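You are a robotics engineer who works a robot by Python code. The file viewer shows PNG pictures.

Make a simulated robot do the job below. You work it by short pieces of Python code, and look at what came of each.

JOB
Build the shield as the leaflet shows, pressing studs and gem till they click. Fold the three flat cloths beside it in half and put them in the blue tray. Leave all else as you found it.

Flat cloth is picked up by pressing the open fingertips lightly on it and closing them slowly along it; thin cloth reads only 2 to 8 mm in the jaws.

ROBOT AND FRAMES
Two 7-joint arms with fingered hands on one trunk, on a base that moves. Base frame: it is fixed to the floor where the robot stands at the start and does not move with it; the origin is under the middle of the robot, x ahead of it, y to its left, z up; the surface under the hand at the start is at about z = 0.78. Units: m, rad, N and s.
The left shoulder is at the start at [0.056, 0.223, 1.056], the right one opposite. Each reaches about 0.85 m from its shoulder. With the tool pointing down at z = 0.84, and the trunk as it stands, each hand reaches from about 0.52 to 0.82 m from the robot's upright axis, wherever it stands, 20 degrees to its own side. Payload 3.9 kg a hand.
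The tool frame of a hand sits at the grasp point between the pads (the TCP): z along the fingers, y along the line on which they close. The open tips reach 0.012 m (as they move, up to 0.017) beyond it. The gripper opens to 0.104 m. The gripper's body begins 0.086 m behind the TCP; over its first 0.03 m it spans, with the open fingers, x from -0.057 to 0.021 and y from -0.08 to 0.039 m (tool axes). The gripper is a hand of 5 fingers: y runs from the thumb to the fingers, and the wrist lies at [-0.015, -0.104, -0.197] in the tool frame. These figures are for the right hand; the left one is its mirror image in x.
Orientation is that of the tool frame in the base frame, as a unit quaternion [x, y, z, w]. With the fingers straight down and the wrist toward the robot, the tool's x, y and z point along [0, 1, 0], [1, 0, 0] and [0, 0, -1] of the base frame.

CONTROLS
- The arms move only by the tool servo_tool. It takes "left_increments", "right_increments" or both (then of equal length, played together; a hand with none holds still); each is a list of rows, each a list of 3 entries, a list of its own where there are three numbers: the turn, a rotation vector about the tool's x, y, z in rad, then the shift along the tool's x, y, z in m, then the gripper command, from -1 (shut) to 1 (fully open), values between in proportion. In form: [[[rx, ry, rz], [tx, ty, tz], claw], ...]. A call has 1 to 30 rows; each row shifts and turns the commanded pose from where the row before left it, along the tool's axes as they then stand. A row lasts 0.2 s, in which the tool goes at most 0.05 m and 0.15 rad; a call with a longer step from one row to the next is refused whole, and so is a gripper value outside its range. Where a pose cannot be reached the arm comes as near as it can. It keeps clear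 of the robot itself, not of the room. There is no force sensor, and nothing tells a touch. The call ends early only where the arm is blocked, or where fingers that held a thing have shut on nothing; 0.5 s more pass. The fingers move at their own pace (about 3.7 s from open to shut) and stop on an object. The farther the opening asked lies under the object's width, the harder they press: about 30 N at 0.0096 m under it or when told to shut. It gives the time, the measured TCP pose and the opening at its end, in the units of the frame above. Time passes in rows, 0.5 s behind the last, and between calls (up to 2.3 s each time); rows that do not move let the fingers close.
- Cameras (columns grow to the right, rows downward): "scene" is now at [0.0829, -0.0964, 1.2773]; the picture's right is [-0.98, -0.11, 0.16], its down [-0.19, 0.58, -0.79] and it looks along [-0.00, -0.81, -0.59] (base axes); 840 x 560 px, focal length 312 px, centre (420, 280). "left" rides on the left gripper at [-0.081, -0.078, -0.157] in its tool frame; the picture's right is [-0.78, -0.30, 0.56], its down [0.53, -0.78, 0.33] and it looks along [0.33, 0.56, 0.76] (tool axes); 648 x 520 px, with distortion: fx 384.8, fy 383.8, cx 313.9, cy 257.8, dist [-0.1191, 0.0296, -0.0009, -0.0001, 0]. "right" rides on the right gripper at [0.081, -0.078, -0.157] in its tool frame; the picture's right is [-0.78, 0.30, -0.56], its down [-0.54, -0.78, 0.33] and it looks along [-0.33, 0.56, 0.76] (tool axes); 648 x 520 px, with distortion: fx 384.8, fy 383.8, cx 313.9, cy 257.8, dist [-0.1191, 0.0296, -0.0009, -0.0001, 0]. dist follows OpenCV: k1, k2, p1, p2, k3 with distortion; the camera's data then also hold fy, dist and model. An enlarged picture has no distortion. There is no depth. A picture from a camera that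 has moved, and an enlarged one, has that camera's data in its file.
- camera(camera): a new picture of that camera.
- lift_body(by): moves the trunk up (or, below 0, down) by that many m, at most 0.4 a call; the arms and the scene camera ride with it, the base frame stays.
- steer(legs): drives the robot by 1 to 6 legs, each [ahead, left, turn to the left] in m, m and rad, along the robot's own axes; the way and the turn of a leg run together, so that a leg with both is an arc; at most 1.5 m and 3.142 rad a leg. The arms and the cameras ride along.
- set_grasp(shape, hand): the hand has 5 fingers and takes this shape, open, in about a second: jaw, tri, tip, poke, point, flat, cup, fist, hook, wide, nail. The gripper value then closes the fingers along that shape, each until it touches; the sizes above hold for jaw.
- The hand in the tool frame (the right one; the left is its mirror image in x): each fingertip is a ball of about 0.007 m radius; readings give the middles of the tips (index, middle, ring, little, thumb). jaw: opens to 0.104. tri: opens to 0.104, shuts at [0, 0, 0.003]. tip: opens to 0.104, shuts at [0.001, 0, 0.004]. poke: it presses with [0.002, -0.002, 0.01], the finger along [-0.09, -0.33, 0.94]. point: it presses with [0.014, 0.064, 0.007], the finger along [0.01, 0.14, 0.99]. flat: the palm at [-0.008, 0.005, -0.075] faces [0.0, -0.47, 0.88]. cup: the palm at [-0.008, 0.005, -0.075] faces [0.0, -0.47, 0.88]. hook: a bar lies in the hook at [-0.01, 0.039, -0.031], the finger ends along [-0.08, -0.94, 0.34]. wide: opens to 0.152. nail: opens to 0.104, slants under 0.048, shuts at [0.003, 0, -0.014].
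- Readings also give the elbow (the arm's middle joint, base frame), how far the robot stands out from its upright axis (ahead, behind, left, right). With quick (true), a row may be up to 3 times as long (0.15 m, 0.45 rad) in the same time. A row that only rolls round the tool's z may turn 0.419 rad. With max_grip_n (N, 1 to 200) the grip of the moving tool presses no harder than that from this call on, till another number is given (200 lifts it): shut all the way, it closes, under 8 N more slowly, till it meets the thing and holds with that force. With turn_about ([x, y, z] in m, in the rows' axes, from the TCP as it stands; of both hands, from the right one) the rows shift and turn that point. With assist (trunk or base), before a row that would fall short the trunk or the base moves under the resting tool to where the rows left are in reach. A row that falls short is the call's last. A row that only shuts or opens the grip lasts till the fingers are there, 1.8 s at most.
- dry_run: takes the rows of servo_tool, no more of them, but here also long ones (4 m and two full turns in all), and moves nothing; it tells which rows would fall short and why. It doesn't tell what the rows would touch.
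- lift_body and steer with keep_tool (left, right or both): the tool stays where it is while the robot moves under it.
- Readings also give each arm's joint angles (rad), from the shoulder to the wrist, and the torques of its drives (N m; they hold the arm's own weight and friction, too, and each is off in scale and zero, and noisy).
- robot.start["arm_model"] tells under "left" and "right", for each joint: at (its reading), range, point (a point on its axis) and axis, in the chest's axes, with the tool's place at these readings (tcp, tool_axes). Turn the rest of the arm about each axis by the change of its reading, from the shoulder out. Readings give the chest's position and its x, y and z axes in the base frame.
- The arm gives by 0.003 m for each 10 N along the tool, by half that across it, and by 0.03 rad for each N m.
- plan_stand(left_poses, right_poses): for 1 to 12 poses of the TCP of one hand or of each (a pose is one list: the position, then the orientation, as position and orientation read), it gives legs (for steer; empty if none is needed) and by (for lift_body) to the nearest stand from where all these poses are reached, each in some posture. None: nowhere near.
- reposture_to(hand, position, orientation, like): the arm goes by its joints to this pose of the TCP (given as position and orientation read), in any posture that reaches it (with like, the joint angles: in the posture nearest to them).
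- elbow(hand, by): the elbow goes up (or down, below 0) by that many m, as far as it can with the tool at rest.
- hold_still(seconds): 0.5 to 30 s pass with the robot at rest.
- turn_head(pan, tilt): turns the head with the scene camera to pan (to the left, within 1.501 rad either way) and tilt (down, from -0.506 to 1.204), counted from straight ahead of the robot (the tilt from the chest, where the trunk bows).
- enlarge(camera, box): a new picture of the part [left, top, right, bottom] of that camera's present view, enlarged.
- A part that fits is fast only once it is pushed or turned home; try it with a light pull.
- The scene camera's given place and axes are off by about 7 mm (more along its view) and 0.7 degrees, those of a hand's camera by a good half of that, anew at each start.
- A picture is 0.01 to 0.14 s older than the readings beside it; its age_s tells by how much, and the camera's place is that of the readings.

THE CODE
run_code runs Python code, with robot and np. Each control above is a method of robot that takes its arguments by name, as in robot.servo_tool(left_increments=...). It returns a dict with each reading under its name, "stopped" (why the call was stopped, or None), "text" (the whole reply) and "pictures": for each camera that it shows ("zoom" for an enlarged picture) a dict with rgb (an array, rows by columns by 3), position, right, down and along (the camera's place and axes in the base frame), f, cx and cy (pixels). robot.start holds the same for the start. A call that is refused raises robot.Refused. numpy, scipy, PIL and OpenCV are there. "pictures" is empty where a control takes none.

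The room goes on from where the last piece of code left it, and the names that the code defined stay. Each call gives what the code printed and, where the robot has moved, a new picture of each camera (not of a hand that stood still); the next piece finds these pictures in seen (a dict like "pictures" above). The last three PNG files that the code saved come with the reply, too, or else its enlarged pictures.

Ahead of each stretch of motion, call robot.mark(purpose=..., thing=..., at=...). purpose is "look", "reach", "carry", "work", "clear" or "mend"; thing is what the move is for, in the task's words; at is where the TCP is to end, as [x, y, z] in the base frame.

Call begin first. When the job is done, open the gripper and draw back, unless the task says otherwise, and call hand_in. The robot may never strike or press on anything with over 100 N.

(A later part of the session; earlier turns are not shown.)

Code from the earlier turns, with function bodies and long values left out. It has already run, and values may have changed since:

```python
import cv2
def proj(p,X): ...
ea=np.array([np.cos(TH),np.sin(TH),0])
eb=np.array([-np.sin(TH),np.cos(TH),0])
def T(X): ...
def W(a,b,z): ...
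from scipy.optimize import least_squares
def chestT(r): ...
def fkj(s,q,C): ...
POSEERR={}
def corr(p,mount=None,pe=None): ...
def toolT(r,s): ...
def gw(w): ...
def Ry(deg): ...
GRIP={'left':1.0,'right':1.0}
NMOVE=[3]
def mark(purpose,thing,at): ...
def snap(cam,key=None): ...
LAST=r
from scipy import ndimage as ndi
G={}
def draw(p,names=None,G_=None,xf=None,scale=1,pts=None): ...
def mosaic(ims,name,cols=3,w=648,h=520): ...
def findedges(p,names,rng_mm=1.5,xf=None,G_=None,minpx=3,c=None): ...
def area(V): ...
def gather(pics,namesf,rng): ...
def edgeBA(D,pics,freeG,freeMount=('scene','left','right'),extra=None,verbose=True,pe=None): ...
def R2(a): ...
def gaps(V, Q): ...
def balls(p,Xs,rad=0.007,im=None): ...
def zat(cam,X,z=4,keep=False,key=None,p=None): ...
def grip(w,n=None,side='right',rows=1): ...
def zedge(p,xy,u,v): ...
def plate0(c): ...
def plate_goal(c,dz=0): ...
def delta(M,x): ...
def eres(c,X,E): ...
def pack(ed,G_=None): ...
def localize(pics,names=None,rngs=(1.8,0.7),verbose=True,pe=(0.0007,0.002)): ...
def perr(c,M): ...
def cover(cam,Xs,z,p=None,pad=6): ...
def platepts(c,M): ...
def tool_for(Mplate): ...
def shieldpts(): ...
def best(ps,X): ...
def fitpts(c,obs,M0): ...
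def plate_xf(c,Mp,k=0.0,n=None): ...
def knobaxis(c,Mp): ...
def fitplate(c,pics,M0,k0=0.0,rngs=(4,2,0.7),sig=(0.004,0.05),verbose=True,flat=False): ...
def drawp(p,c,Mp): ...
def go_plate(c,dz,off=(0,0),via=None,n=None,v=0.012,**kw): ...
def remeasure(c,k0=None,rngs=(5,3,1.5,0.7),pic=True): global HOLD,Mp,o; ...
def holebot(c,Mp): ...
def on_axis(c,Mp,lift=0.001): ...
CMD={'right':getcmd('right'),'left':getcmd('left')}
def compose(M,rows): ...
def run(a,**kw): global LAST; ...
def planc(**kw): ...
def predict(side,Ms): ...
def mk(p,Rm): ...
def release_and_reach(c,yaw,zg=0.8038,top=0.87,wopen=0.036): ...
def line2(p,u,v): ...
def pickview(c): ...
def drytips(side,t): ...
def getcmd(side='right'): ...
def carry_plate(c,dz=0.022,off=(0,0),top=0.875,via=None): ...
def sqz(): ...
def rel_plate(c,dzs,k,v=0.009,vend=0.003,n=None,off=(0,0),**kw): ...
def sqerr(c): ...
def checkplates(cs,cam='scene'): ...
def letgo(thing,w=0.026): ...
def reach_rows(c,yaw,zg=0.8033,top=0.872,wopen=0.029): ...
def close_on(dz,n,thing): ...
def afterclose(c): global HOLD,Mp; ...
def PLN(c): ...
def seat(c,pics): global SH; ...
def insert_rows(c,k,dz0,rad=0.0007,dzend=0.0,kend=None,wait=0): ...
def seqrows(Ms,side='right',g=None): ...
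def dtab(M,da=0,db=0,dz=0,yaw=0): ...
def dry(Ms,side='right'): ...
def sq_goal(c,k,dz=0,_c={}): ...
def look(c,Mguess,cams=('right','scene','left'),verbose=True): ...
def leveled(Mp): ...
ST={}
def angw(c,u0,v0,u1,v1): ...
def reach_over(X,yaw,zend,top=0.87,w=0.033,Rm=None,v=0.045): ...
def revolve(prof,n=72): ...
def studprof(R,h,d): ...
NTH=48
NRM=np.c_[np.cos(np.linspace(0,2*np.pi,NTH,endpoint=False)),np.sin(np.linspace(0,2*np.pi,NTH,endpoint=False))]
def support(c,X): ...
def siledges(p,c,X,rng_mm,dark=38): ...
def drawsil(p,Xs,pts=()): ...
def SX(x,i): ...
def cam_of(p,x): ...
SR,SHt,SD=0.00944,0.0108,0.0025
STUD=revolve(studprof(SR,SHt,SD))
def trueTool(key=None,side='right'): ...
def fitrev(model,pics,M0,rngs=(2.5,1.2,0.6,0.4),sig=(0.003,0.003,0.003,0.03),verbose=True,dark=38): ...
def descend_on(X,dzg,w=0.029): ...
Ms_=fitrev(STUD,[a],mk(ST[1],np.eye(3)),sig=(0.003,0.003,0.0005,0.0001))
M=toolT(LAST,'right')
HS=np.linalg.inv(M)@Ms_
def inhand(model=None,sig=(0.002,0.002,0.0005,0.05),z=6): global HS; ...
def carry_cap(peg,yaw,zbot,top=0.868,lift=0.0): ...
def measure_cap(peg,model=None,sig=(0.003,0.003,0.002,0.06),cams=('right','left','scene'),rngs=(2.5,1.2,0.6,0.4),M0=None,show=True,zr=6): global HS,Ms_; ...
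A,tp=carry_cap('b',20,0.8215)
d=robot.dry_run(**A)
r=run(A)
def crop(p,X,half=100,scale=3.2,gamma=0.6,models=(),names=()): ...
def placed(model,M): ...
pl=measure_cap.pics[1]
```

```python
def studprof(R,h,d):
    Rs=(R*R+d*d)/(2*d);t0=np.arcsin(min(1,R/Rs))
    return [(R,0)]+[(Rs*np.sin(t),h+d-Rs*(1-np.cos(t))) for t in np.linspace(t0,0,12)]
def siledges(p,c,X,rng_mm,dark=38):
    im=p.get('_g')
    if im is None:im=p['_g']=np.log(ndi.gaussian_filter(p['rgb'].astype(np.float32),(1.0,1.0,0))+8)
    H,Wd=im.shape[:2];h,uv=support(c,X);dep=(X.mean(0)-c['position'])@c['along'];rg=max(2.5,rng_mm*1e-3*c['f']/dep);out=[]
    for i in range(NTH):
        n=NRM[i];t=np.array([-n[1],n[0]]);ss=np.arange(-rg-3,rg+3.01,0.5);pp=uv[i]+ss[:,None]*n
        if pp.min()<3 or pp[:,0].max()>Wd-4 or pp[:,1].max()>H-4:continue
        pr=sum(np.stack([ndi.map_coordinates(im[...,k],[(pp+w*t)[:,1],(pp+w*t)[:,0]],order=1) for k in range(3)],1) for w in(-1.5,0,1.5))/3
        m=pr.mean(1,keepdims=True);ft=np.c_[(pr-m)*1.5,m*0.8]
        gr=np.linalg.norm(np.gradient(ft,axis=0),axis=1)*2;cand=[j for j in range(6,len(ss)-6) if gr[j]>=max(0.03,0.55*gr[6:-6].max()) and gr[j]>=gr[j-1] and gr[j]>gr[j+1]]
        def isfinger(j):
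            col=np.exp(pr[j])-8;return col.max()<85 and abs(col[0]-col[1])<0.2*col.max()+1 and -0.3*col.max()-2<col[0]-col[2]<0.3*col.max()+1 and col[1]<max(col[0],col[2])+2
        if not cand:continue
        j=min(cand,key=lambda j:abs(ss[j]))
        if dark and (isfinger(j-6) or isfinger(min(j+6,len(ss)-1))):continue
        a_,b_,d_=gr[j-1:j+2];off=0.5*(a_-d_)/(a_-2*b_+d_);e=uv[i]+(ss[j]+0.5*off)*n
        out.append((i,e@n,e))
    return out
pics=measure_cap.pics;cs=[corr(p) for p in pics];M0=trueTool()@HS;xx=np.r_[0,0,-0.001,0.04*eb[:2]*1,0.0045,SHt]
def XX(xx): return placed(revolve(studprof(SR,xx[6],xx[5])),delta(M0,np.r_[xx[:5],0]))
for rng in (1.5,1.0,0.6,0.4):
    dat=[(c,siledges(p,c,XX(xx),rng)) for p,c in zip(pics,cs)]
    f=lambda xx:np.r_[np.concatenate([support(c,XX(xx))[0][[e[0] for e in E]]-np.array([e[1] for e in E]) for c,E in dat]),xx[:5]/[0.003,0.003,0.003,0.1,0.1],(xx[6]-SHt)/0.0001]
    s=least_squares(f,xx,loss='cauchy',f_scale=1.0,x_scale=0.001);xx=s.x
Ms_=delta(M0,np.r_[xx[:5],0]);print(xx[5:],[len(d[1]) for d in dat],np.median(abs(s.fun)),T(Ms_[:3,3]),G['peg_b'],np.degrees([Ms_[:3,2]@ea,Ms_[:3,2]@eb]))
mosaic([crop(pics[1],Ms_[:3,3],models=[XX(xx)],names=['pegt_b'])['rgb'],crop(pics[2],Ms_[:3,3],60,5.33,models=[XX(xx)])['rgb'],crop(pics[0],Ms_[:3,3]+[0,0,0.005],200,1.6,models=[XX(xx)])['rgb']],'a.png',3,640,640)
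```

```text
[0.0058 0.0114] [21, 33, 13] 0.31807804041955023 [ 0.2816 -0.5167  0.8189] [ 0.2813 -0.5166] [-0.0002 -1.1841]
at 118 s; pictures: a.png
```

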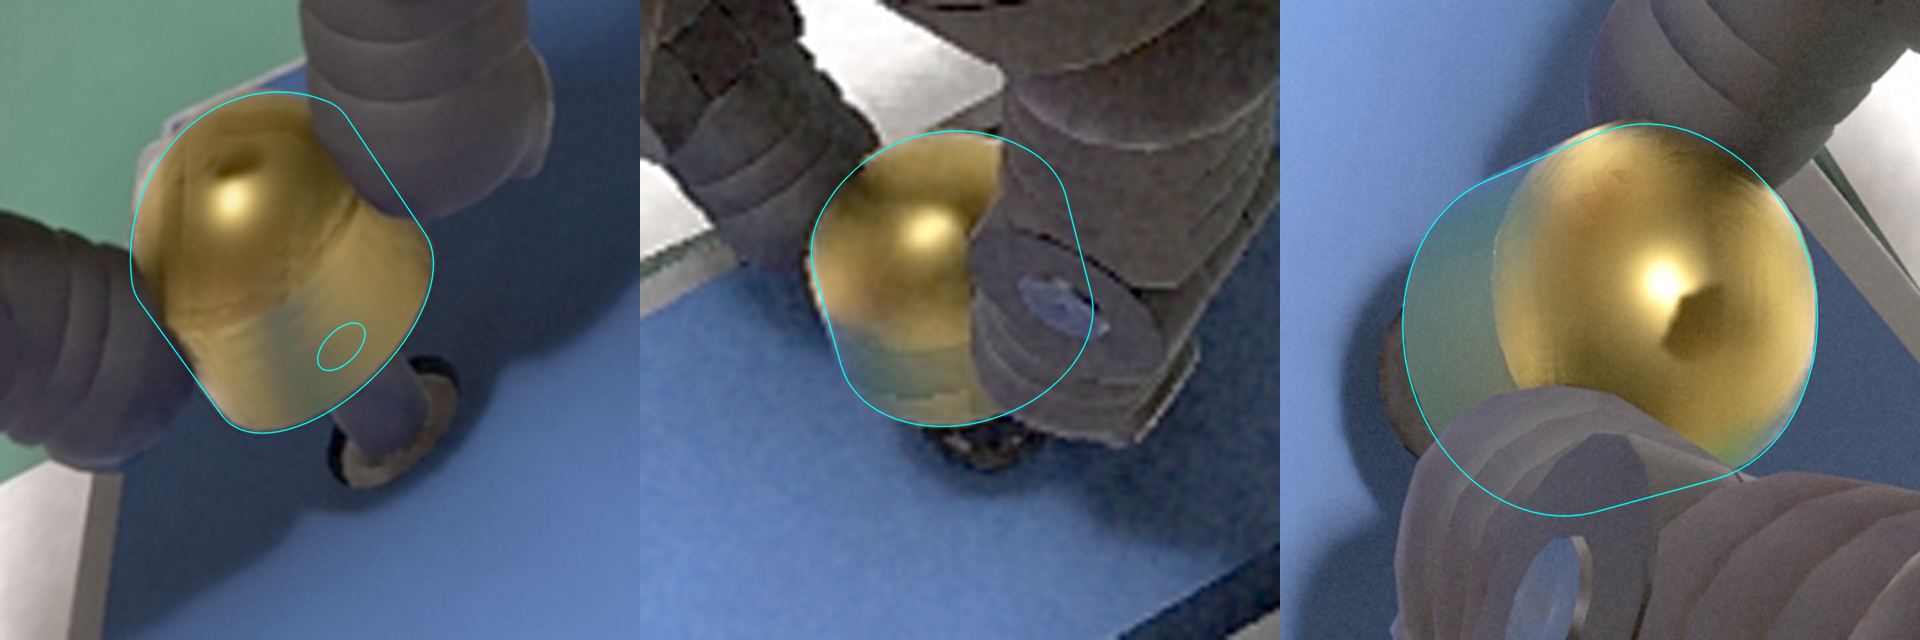

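```python
SHt,SD=0.0114,0.0058;STUD=revolve(studprof(SR,SHt,SD));HS=np.linalg.inv(trueTool())@Ms_
def cap_down(peg,zs,v=0.004,**kw):
    C=CMD['right'];d=W(*G['peg_'+peg],0)-Ms_[:3,3];w=[]
    for z in zs: w.append((C[:3,3]+np.r_[d[:2],z-Ms_[2,3]],C[:3,:3]))
    return run(planc(right=w,v=v,blend=0.001,vend=0.002),**kw)
def showcap(model=None,peg=None):
    model=STUD if model is None else model;pics=measure_cap.pics;X=placed(model,Ms_);ims=[]
    for p in pics:
        c=corr(p);sz=np.ptp(proj(c,X),axis=0).max();half=int(min(250,sz*0.95));ims.append(crop(p,X.mean(0),half,320/half,models=[X])['rgb'])
    mosaic(ims,'a.png',len(ims),640,640)
mark('work','stud',CMD['right'][:3,3]+[0,0,-0.011])
r=cap_down('b',[0.8182,0.8078]);print(r['right_fingertips'])
measure_cap('b',show=False);showcap()
```

```text
t 118.6 stopped None
right T [ 0.2823 -0.5171  0.8186] yaw 20.15 z [0.0053 0.0019] w 0.0135 q [0.719, 0.41, -0.723, 1.358, 0.651, -1.052, 0.12] tau [15.11, 1.96, 3.47, 4.61, -0.12, 0.49, 0.05] elb [-0.0887 -0.6902  0.992 ]
  meas-cmd mm [-0.13 -0.4   0.37] [ 0.   -0.32  0.15]
[[0.0009, 0.0118, 0.0037], [-0.0077, -0.0019, -0.0587], [-0.0259, -0.0046, -0.0657], [-0.0371, -0.0058, -0.0699], [0.0019, -0.0156, 0.0031]]
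fit n [25, 20, 19] med 0.54 at [ 0.2819 -0.5167  0.8098] axis a,b deg [-1.7  0.1]
bottom - peg mm [ 0.52 -0.11] z 0.8098 in tool [ 0.7  -0.77  9.46] [-0.5  1.1]
at 119 s; pictures: scene, right, a.png
```

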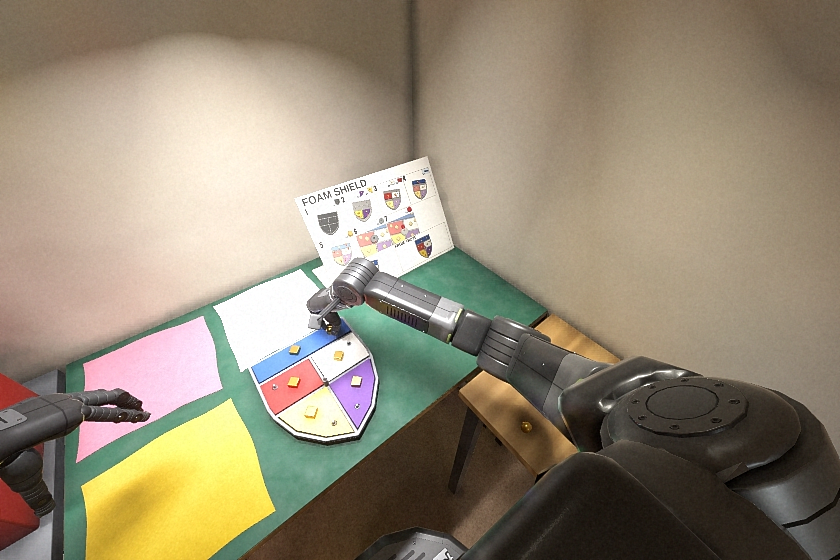

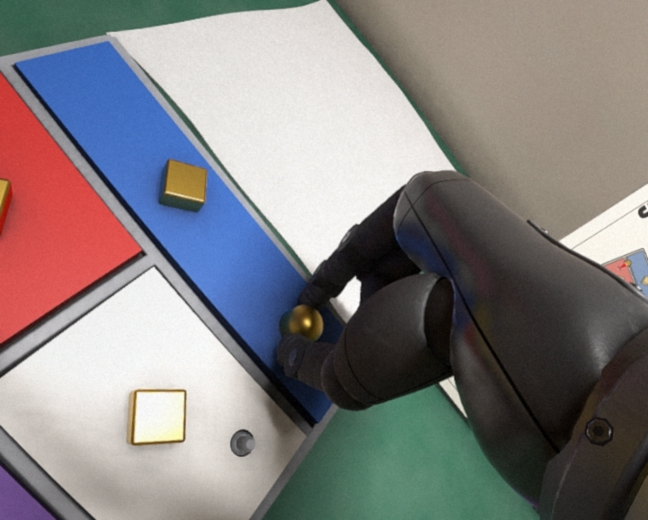

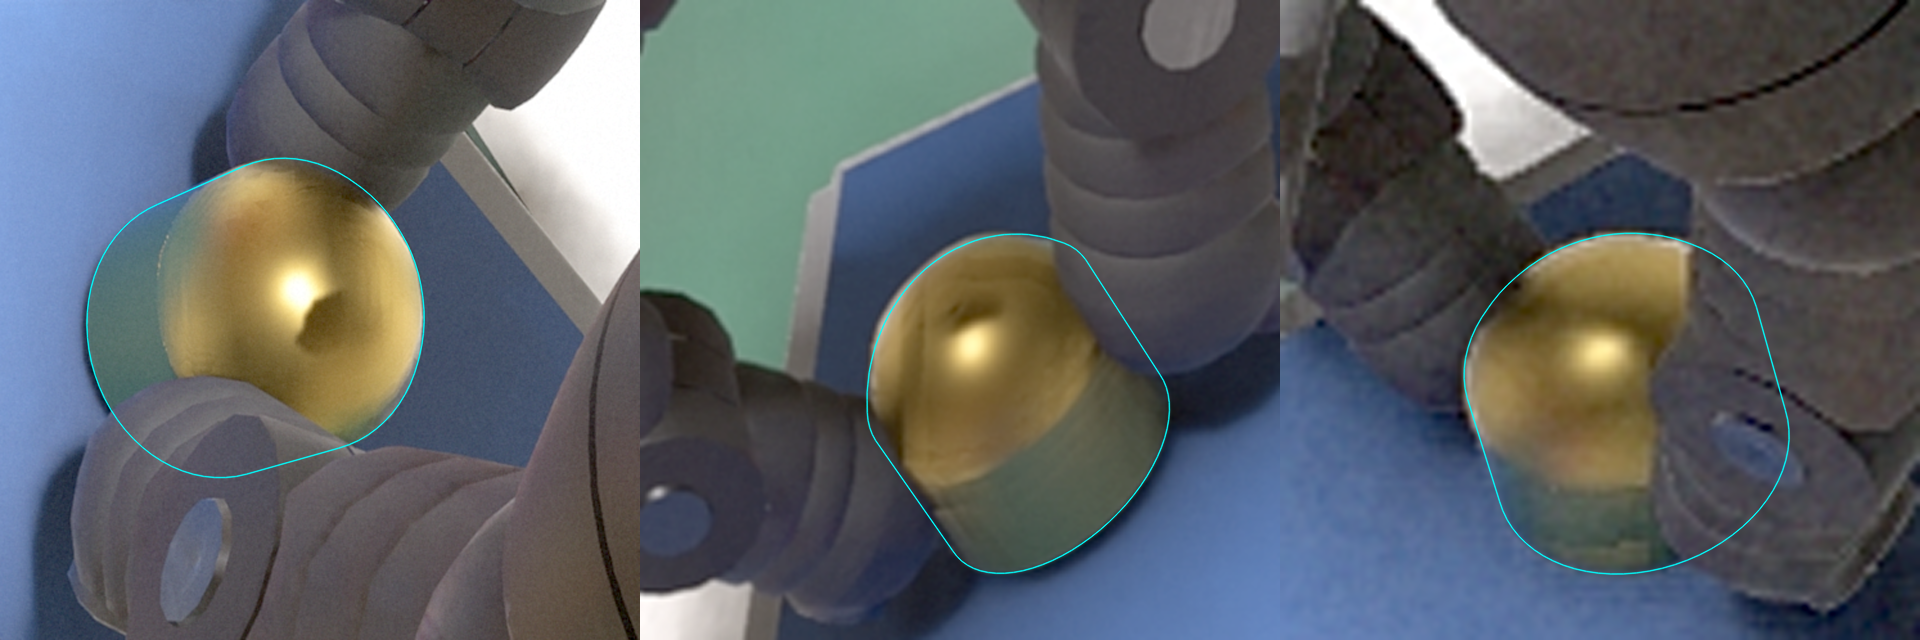

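```python
C=CMD['right'];tau0=np.array(LAST['right_joint torques'])
def force(tau0,side='right'):
    _,_,J,_=fkj(side,np.array(LAST[side+'_joint angles']),chestT(LAST));dt=np.array(LAST[side+'_joint torques'])-tau0
    sg=np.array([-1,-1,-1,-1,-1,-1,-1.]);F=np.linalg.lstsq(J[:3].T,dt,rcond=None)[0];return F
tau_free=np.array([16.33,2.48,4.54,4.61,-0.13,0.63,0.04])
r=run(seqrows([dtab(C,dz=-z) for z in (0.0005,0.002,0.0035,0.005)]),max_grip_n=22);print(r['right_fingertips'],force(tau_free))
measure_cap('b',show=False,M0=dtab(Ms_,dz=-0.0008));showcap()
```

```text
t 119.6 stopped None
right T [ 0.2823 -0.517   0.817 ] yaw 20.15 z [0.0053 0.0019] w 0.0117 q [0.717, 0.407, -0.723, 1.349, 0.649, -1.045, 0.117] tau [12.71, 1.63, 2.44, 2.42, -0.27, 0.33, -0.11] elb [-0.089  -0.6893  0.991 ]
  meas-cmd mm [-0.17 -0.31  3.77] [ 0.   -0.32  0.15]
[[0.0025, 0.0122, 0.0053], [-0.0077, -0.0019, -0.0587], [-0.0259, -0.0046, -0.0657], [-0.0371, -0.0058, -0.0699], [0.0014, -0.0155, 0.002]] [ 4.1758  0.6213 -9.0234]
fit n [25, 24, 19] med 0.59 at [ 0.2823 -0.5165  0.8097] axis a,b deg [-1.3 -0.2]
bottom - peg mm [0.96 0.13] z 0.8097 in tool [ 0.7  -0.2   8.06] [-0.   0.8]
at 120 s; pictures: scene, a.png
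```

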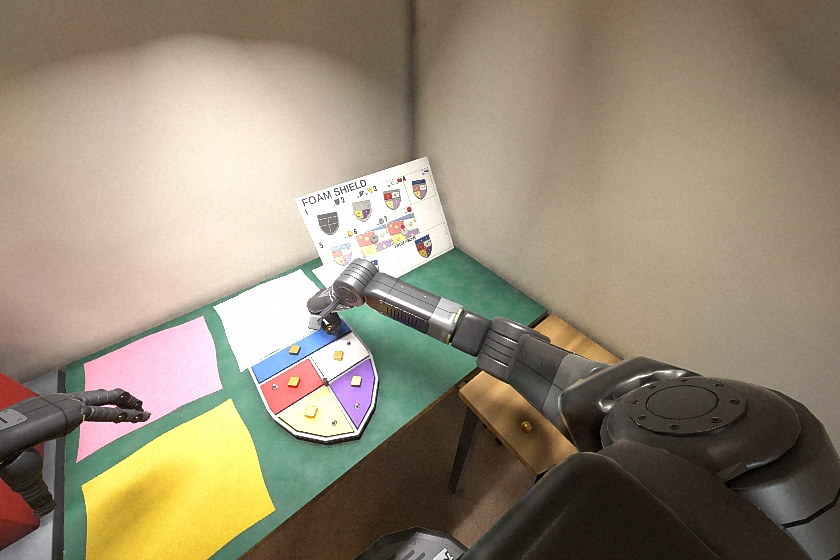

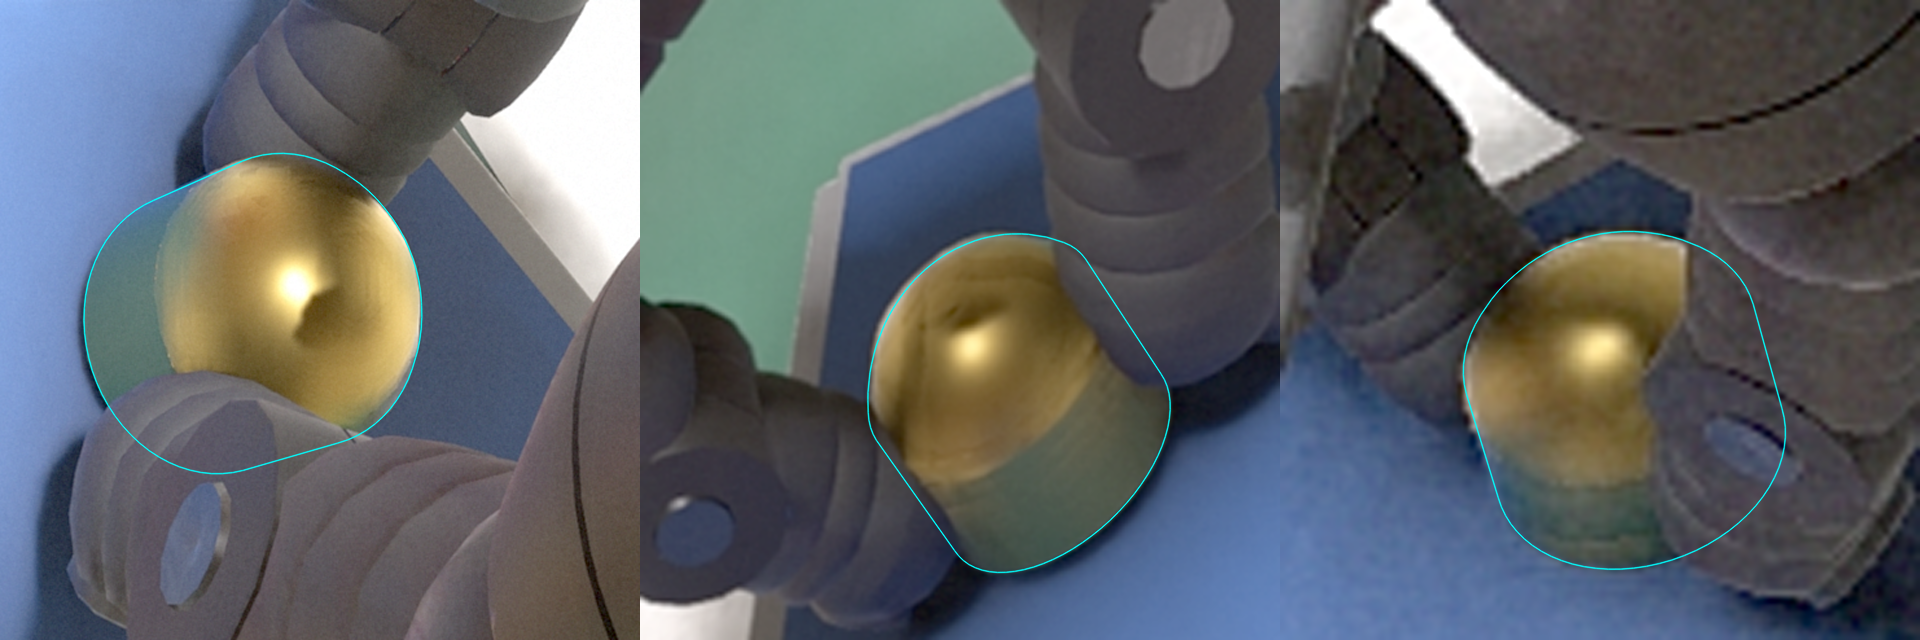

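```python
def press_rows(peg,ztop,depth,wopen=0.025,unload=0.0035):
    # ztop: TCP height at which the shut fingertips just touch the dome
    C=CMD['right'];Mt=trueTool();off=(C[:3,3]-Mt[:3,3]);off[2]=0.0   # lateral command offset as it stands
    ctr=W(*G['peg_'+peg],0)-C[:3,:3]@np.array([0.001,-0.0005,0])+off
    def at(z,f=1):
        M=C.copy();M[:2,3]=C[:2,3]*(1-f)+ctr[:2]*f;M[2,3]=z;return M
    z0=C[2,3]+unload;zh=ztop+0.003
    Ms=[at(z0,0),at(z0,0),at(z0+(zh-z0)*0.3,0),at(z0+(zh-z0)*0.7,0.5),at(zh),at(zh)]+[at(z) for z in np.linspace(ztop-0.001,ztop-depth,4)]
    A=seqrows(Ms)
    for i,row in enumerate(A['right_increments']): row[2]=gw(wopen) if i<4 else -1.0
    return A
A=press_rows('b',0.8355-0.0007,0.0105)
mark('work','stud',compose(CMD['right'],A['right_increments'])[:3,3])
r=run(A,max_grip_n=30);print(r['right_fingertips'],force(tau_free))
measure_cap('b',show=False,M0=dtab(Ms_,dz=-0.0008,da=-0.0007));showcap()
```

```text
t 122.2 stopped None
right T [ 0.2829 -0.5165  0.8316] yaw 20.31 z [0.0133 0.0048] w 0.0 q [0.73, 0.414, -0.714, 1.379, 0.654, -1.073, 0.124] tau [10.65, 2.9, 1.72, 1.13, -0.42, -0.38, -0.1] elb [-0.0871 -0.6917  0.994 ]
  meas-cmd mm [1.   0.55 7.3 ] [ 0.   -0.81  0.31]
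[[0.0021, 0.0023, 0.0037], [-0.0082, -0.0027, -0.0529], [-0.0248, -0.0072, -0.0607], [-0.0365, -0.0067, -0.0654], [-0.002, -0.0046, 0.0024]] [  2.1902  -0.445  -11.5514]
fit n [28, 26, 19] med 0.44 at [ 0.2815 -0.5168  0.8096] axis a,b deg [3.1 2.5]
bottom - peg mm [ 0.19 -0.24] z 0.8096 in tool [ 0.34 -2.09 22.58] [-1.  -4.7]
at 122 s; pictures: scene, right, a.png
```

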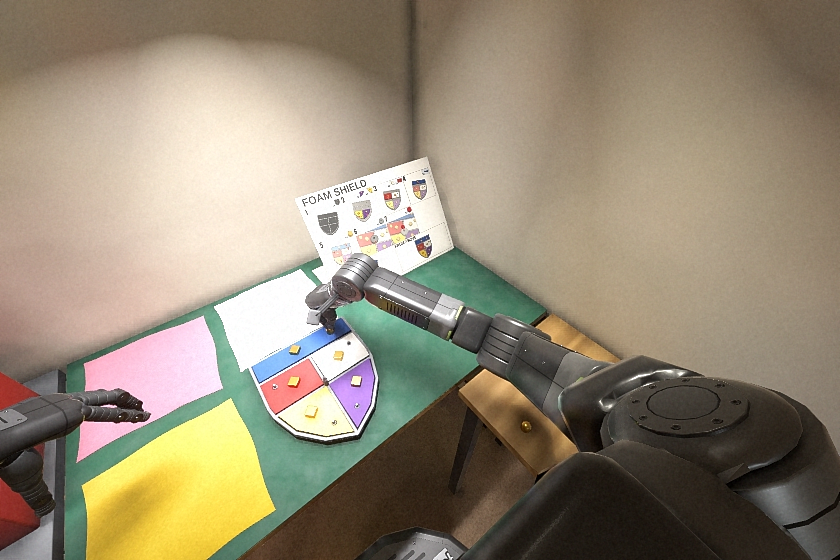

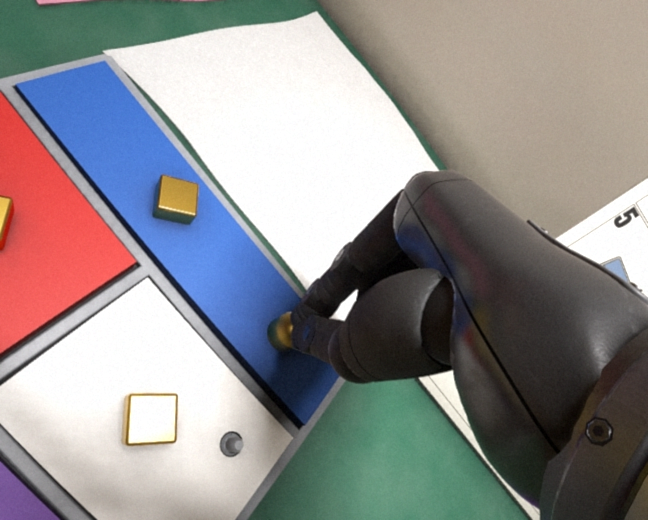

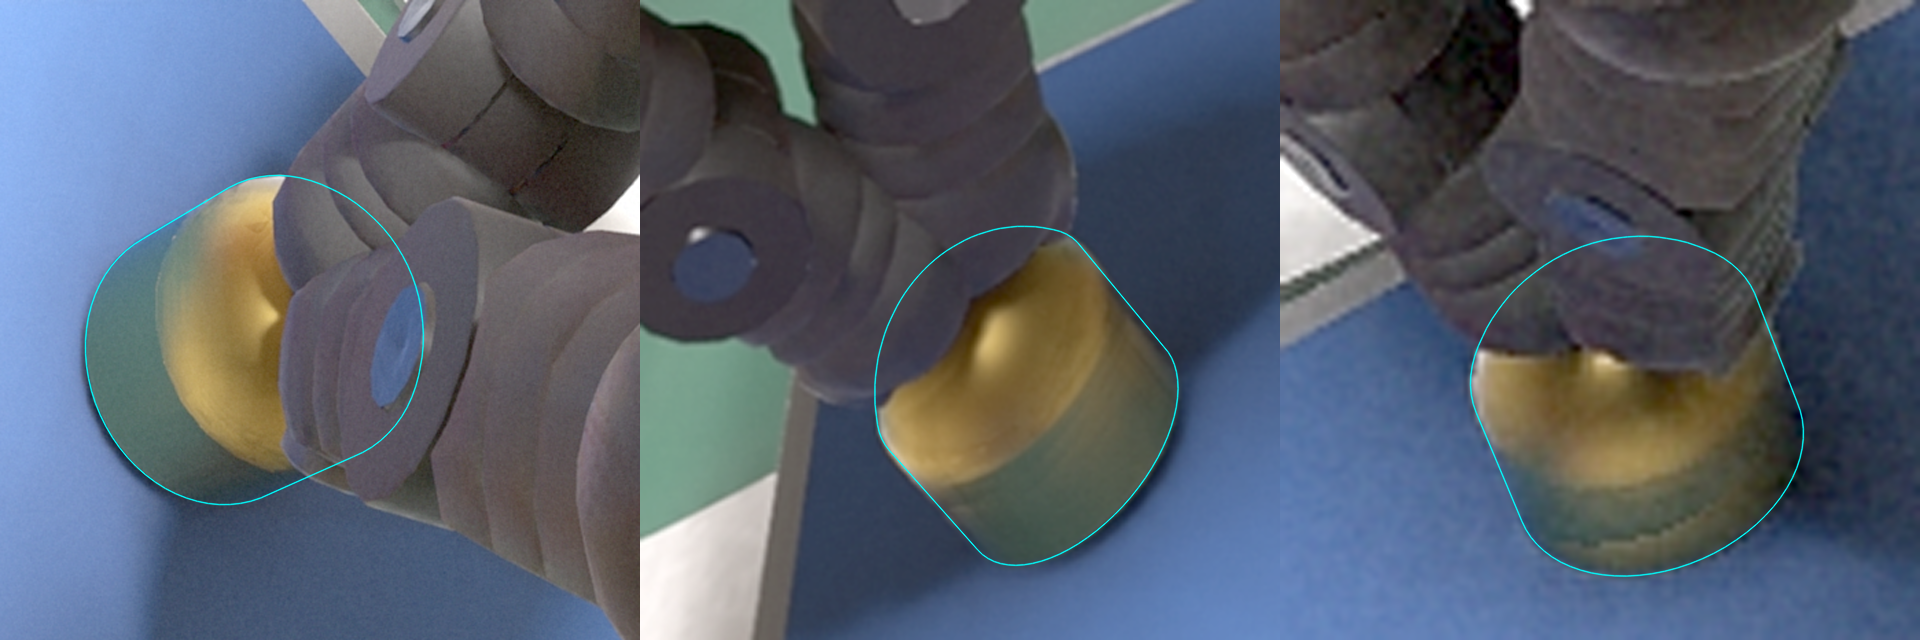

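```python
C=CMD['right']
r=run(seqrows([dtab(C,da=-0.001*z/0.006,db=-0.0005*z/0.006,dz=-z) for z in (0.002,0.004,0.006)]));print(r['right_fingertips'],force(tau_free))
measure_cap('b',show=False,M0=mk(W(*G['peg_b'],0.809),np.eye(3)));showcap()
```

```text
t 123.4 stopped None
right T [ 0.2826 -0.5163  0.8299] yaw 20.31 z [0.0186 0.0067] w 0.0 q [0.724, 0.414, -0.714, 1.377, 0.653, -1.063, 0.122] tau [7.33, 3.31, -0.19, -1.35, -0.39, -1.11, -0.17] elb [-0.0884 -0.6911  0.993 ]
  meas-cmd mm [ 1.71  1.27 11.6 ] [ 0.   -1.13  0.31]
[[0.001, 0.0004, 0.0025], [-0.0089, -0.0041, -0.0508], [-0.0251, -0.0064, -0.058], [-0.0357, -0.0081, -0.065], [-0.003, -0.0064, 0.0037]] [  3.801   -0.9666 -18.9797]
fit n [26, 23, 17] med 0.34 at [ 0.2813 -0.5166  0.8088] axis a,b deg [1.6 0.3]
bottom - peg mm [-0.   -0.02] z 0.8088 in tool [ 0.24 -2.08 21.73] [ 0.5 -2.9]
at 123 s; pictures: scene, a.png
```

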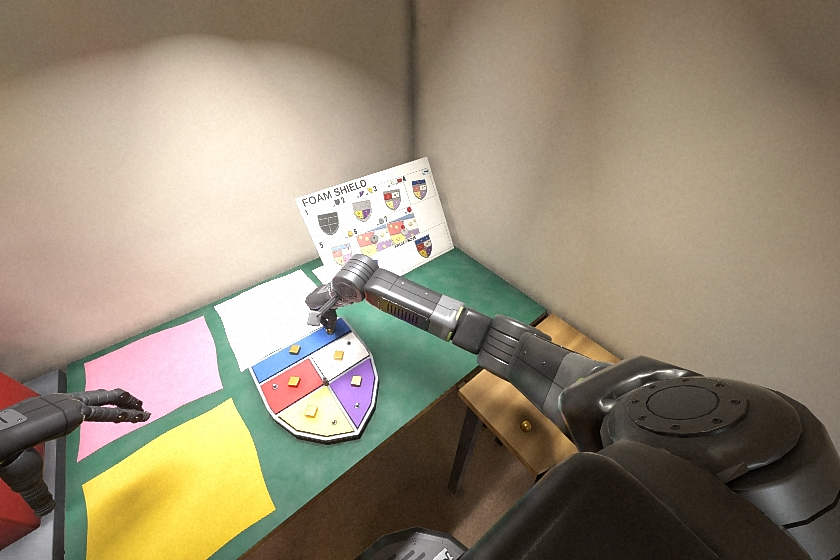

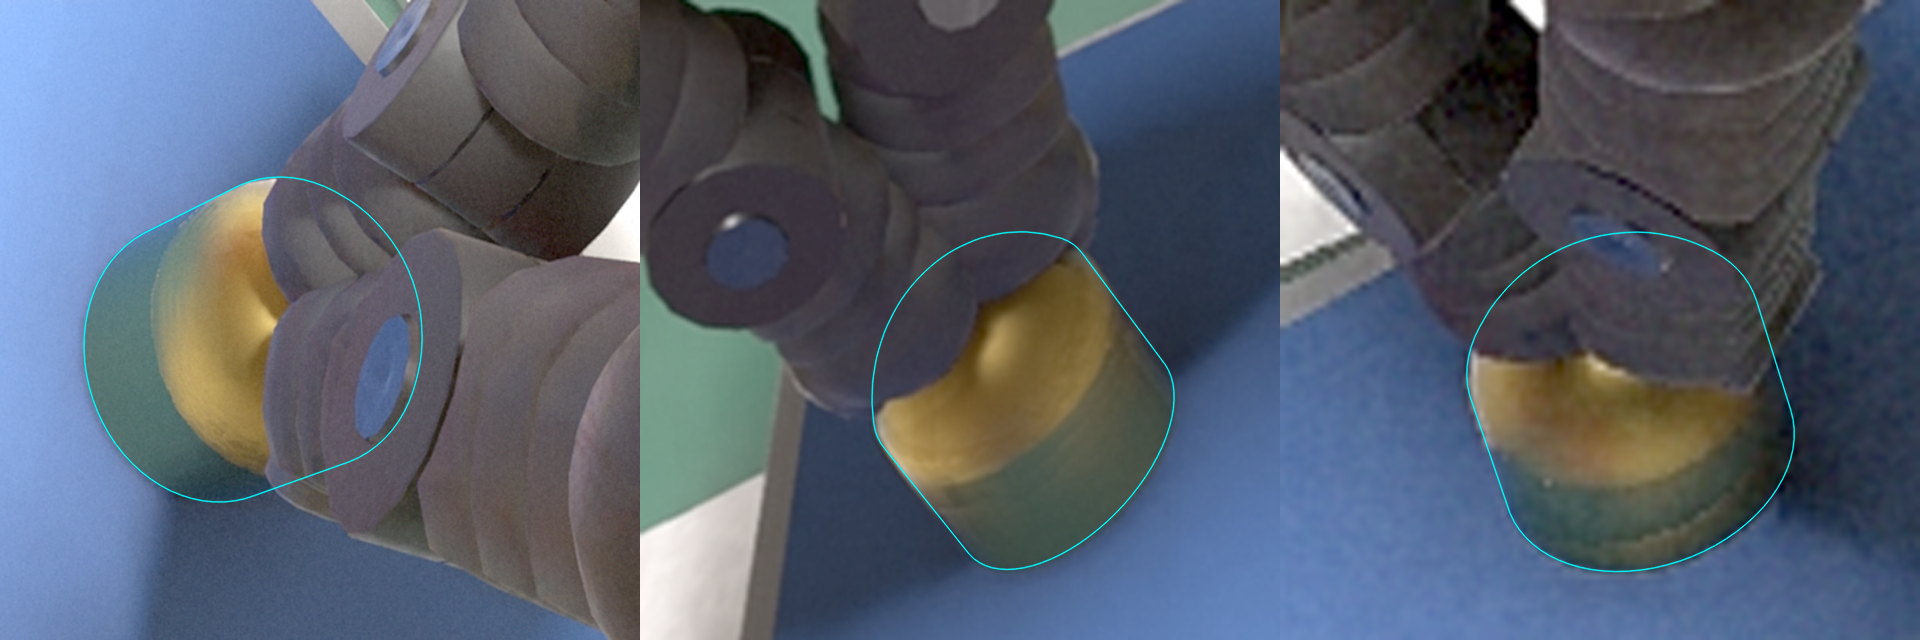

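```python
def pull_test(peg,zg=0.8192,ztop=0.836,lift=0.004,n=1.5,model=None,zhome=0.8088):
    C=CMD['right'];ctr=W(*G['peg_'+peg],0)-C[:3,:3]@np.array([0.0007,-0.0008,0])
    def at(z):
        M=C.copy();M[:2,3]=ctr[:2];M[2,3]=z;return M
    zmid=(C[2,3]+ztop)/2;M1=C.copy();M1[2,3]=zmid
    A=seqrows([M1,at(ztop),at(ztop),at(ztop-0.006),at(zg+0.003),at(zg),at(zg)])
    for i,row in enumerate(A['right_increments']): row[2]=-1.0 if i in(0,) else gw(0.027)
    A['right_increments'][-1][2]=-1.0
    A['right_increments']+=[[[0,0,0],[0,0,0],-1.0]]+[[[0,0,0],(C[:3,:3].T@np.array([0,0,lift/3])).tolist(),-1.0]]*3
    return A
A=pull_test('b');mark('work','stud',compose(CMD['right'],A['right_increments'])[:3,3])
r=run({'right_increments':A['right_increments'][:6]})
r=run({'right_increments':A['right_increments'][6:]},max_grip_n=1.5);print(r['right_fingertips'],force(tau_free))
measure_cap('b',show=False,M0=mk(W(*G['peg_b'],0.8095),np.eye(3)),rngs=(3.5,2,1,0.5));showcap()
print({k:(POSEERR[k][:3]*1e3).round(2).tolist()+np.degrees(POSEERR[k][3:]).round(2).tolist() for k in list(POSEERR)[-6:]})
```

```text
t 124.9 stopped None
right T [ 0.2818 -0.5172  0.8185] yaw 20.15 z [0.0035 0.0028] w 0.0252 q [0.716, 0.408, -0.717, 1.36, 0.649, -1.056, 0.117] tau [16.36, 2.76, 4.0, 4.79, -0.19, 0.79, 0.01] elb [-0.09   -0.6896  0.991 ]
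  meas-cmd mm [-0.52 -0.23 -0.7 ] [ 0.08 -0.24  0.15]
t 127.1 stopped None
right T [ 0.2818 -0.5175  0.8223] yaw 20.15 z [0.0053 0.0019] w 0.0189 q [0.719, 0.412, -0.716, 1.368, 0.649, -1.066, 0.12] tau [16.68, 1.52, 4.01, 4.51, 0.02, 0.64, -0.02] elb [-0.0896 -0.6905  0.992 ]
  meas-cmd mm [-0.51 -0.54 -0.9 ] [ 0.   -0.32  0.15]
[[-0.0004, 0.0133, 0.0023], [-0.0083, -0.003, -0.0498], [-0.0253, -0.0071, -0.0578], [-0.0364, -0.0076, -0.0636], [0.0003, -0.0161, 0.0019]] [ 2.1539  0.7908 -1.0946]
fit n [33, 32, 27] med 0.48 at [ 0.2815 -0.5166  0.8091] axis a,b deg [-2.2  1.6]
bottom - peg mm [0.18 0.01] z 0.8091 in tool [ 1.04 -0.34 13.83] [-2.   1.1]
{'right54': [-0.12, 0.48, 0.24, -0.22, -0.1, 0.07], 'left54': [-0.75, 0.15, -0.25, -0.05, -0.07, 0.04], 'scene54': [-0.37, 0.91, 0.04, -0.1, -0.02, 0.04], 'right56': [-0.11, 0.48, 0.22, -0.21, -0.1, 0.08], 'left56': [-0.8, 0.28, -0.22, -0.03, -0.08, 0.06], 'scene56': [-0.26, 0.77, -0.01, -0.08, -0.02, 0.05]}
at 127 s; pictures: scene, right, a.png
```

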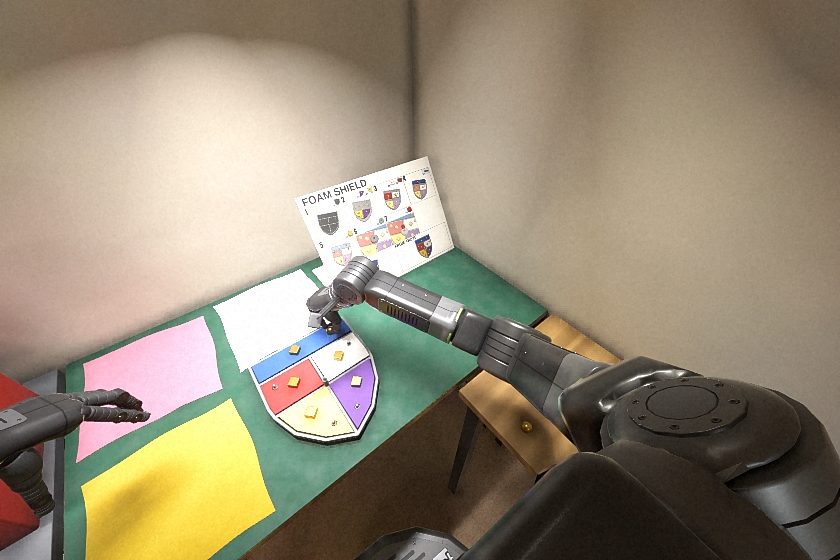

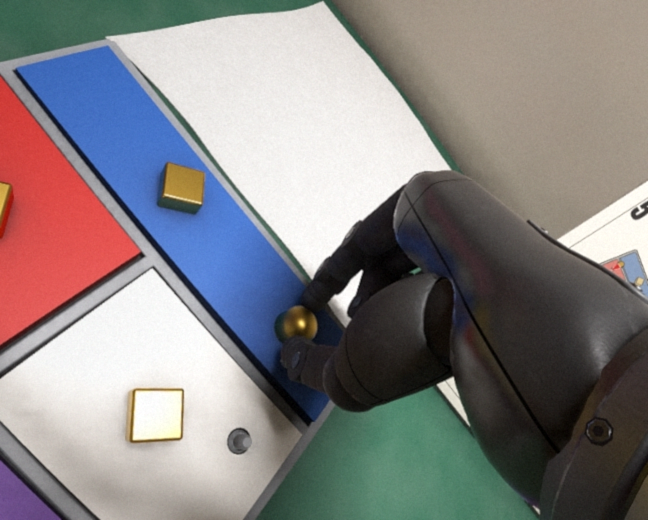

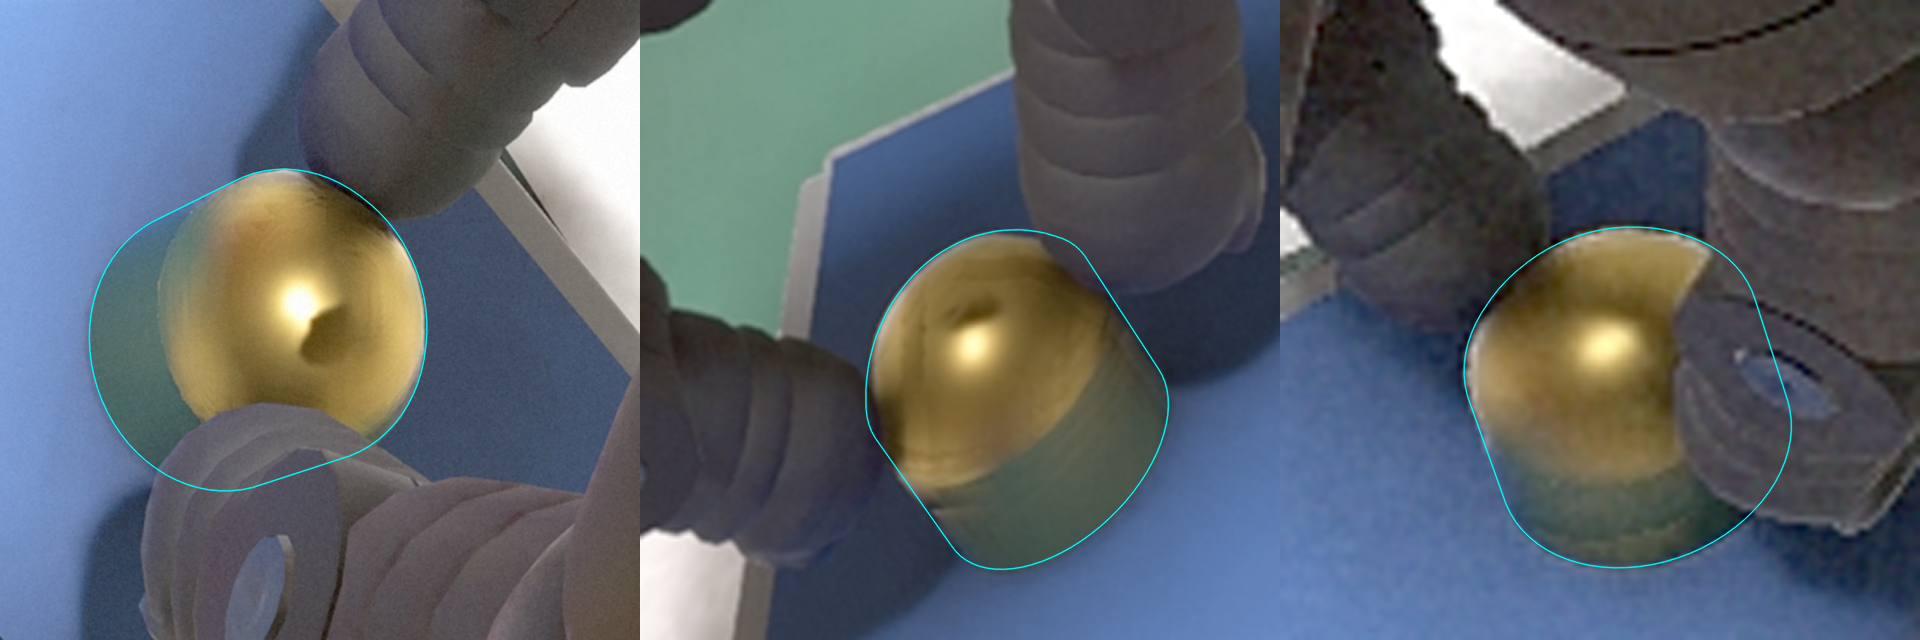

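```python
DONE=['b']
def next_stud(i,yaw,zc=0.0017,Rm=None):
    C=CMD['right'];Rm=Ry(yaw) if Rm is None else Rm;tp=ST[i]+[0,0,0.0102+zc]-0.0003*Rm[:,0]-0.0005*Rm[:,1]+0.0008*ea+0.0004*eb
    up=C[:3,3].copy();up[2]=0.865;ov=tp.copy();ov[2]=0.86
    A=planc(right=[(up,C[:3,:3]),(ov,Rm),(tp,Rm)],gr=gw(0.031),gfrac=(0,0.2),blend=0.03,vend=0.004,v=0.045);return A,tp
def see_stud(i):
    global HS
    a=zat('right',ST[i],6);Ms_=fitrev(STUD,[a],mk(ST[i],np.eye(3)),sig=(0.003,0.003,0.0005,0.0001),rngs=(3,1.5,0.7,0.4))
    HS=np.linalg.inv(toolT(LAST,'right'))@Ms_;print('stud in tool',HS[:3,3]*1e3);mosaic(fitrev.ims,'a.png',1)
GRIP['right']=gw(0.027)
A,tp=next_stud(2,55);d=robot.dry_run(**A);assert 'every row' in d['text'],d['text']
predict('right',[mk(tp,Ry(55))])
letgo('stud',0.027)
mark('reach','stud',tp);r=run(A);see_stud(2)
```

```text
pred [-0.64  1.92 -0.72  2.1   0.99  0.37 -0.2 ] err 0.0000 margin 0.41 elbow [-0.24  -0.869  1.286] wrist [-0.205 -0.806  0.992]
t 128.3 stopped None
right T [ 0.2821 -0.5174  0.8218] yaw 20.15 z [0.0027 0.001 ] w 0.0279 q [0.719, 0.41, -0.716, 1.365, 0.649, -1.065, 0.119] tau [17.07, 2.04, 4.33, 4.99, -0.16, 0.67, 0.03] elb [-0.0887 -0.6902  0.992 ]
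  meas-cmd mm [-0.23 -0.44 -1.4 ] [ 0.   -0.16  0.15]
t 132.9 stopped None
right T [-0.1575 -0.712   0.7921] yaw 55.09 z [ 0.0037 -0.0025] w 0.0324 q [0.794, 1.78, -1.864, 2.11, 2.538, -0.244, -1.908] tau [2.28, 9.11, 2.87, 1.57, 0.07, -0.21, 0.05] elb [-0.3528 -0.876   1.245 ]
  meas-cmd mm [ 0.03  0.01 -2.5 ] [-0.21 -0.15  0.09]
fit n [48] med 0.31 at [-0.1579 -0.7125  0.7829] axis a,b deg [-0. -0.]
stud in tool [ 0.1432 -0.6525  9.2189]
at 133 s; pictures: scene, right, a.png
```

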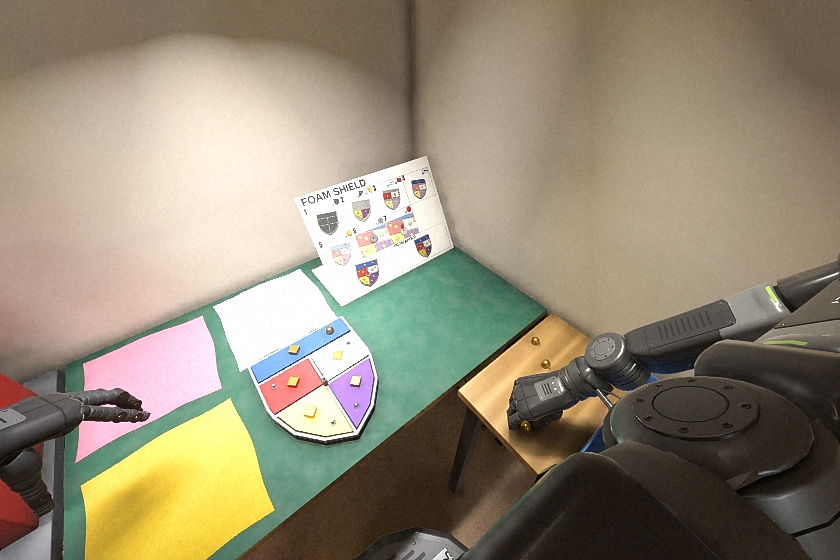

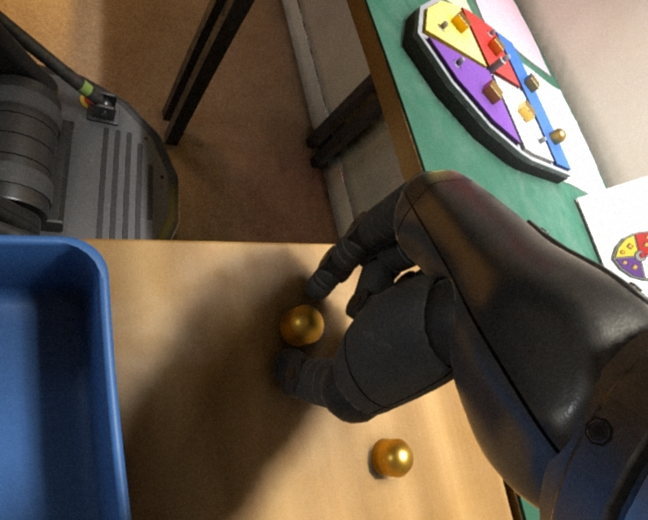

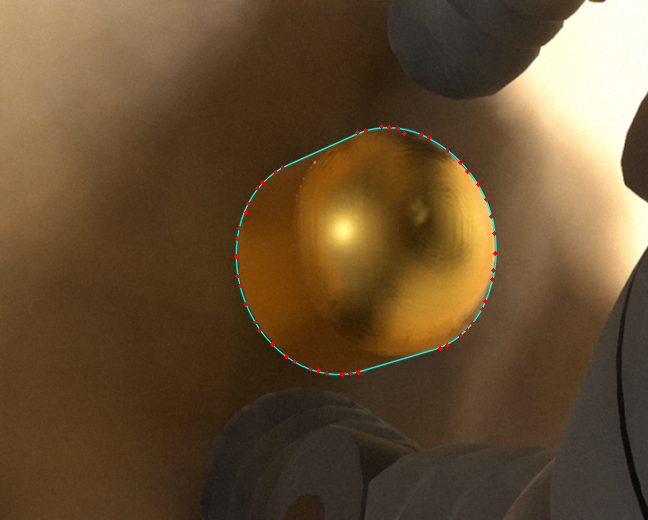

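```python
def pick_and_carry(peg,yaw,n=10):
    global HS
    r=run({'right_increments':[[[0,0,0],[0,0,0],-1.0]]},max_grip_n=n);print(r['right_fingertips'])
    assert r['right_grip_width']>0.008
    HS=HS.copy();HS[:3,3]=[0.0007,-0.0009,HS[2,3]+0.0008]
    A,tp=carry_cap(peg,yaw,0.8205);d=robot.dry_run(**A);assert 'every row' in d['text'],d['text']
    mark('carry','stud',tp);r=run(A);assert not r['stopped']
    measure_cap(peg,show=False);showcap()
pick_and_carry('w',45)
```

```text
t 134.7 stopped None
right T [-0.1578 -0.7123  0.7921] yaw 55.09 z [ 0.0037 -0.0025] w 0.0168 q [0.794, 1.78, -1.866, 2.11, 2.538, -0.244, -1.909] tau [2.7, 8.49, 2.61, 1.96, 0.1, -0.22, -0.01] elb [-0.3531 -0.8751  1.245 ]
  meas-cmd mm [-0.28 -0.31 -2.5 ] [-0.21 -0.15  0.09]
[[0.0005, 0.014, 0.0039], [-0.0086, -0.0028, -0.053], [-0.0243, -0.0068, -0.0613], [-0.0354, -0.0074, -0.0666], [-0.0002, -0.0153, 0.0023]]
t 139.1 stopped None
right T [ 0.2242 -0.5343  0.8293] yaw 45.23 z [ 0.0054 -0.0033] w 0.0168 q [0.719, 0.62, -0.803, 1.496, 1.091, -1.037, -0.346] tau [15.15, 4.36, 5.26, 3.86, 0.07, 0.58, 0.0] elb [-0.1148 -0.7482  1.015 ]
  meas-cmd mm [-0.58 -0.45 -1.22] [-0.28 -0.23  0.23]
fit n [21, 21, 4] med 0.62 at [ 0.2256 -0.5331  0.8201] axis a,b deg [-2.4 -4.8]
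bottom - peg mm [1.9  0.88] z 0.8201 in tool [0.25 1.69 9.26] [2.2 5. ]
at 139 s; pictures: scene, right, a.png
```

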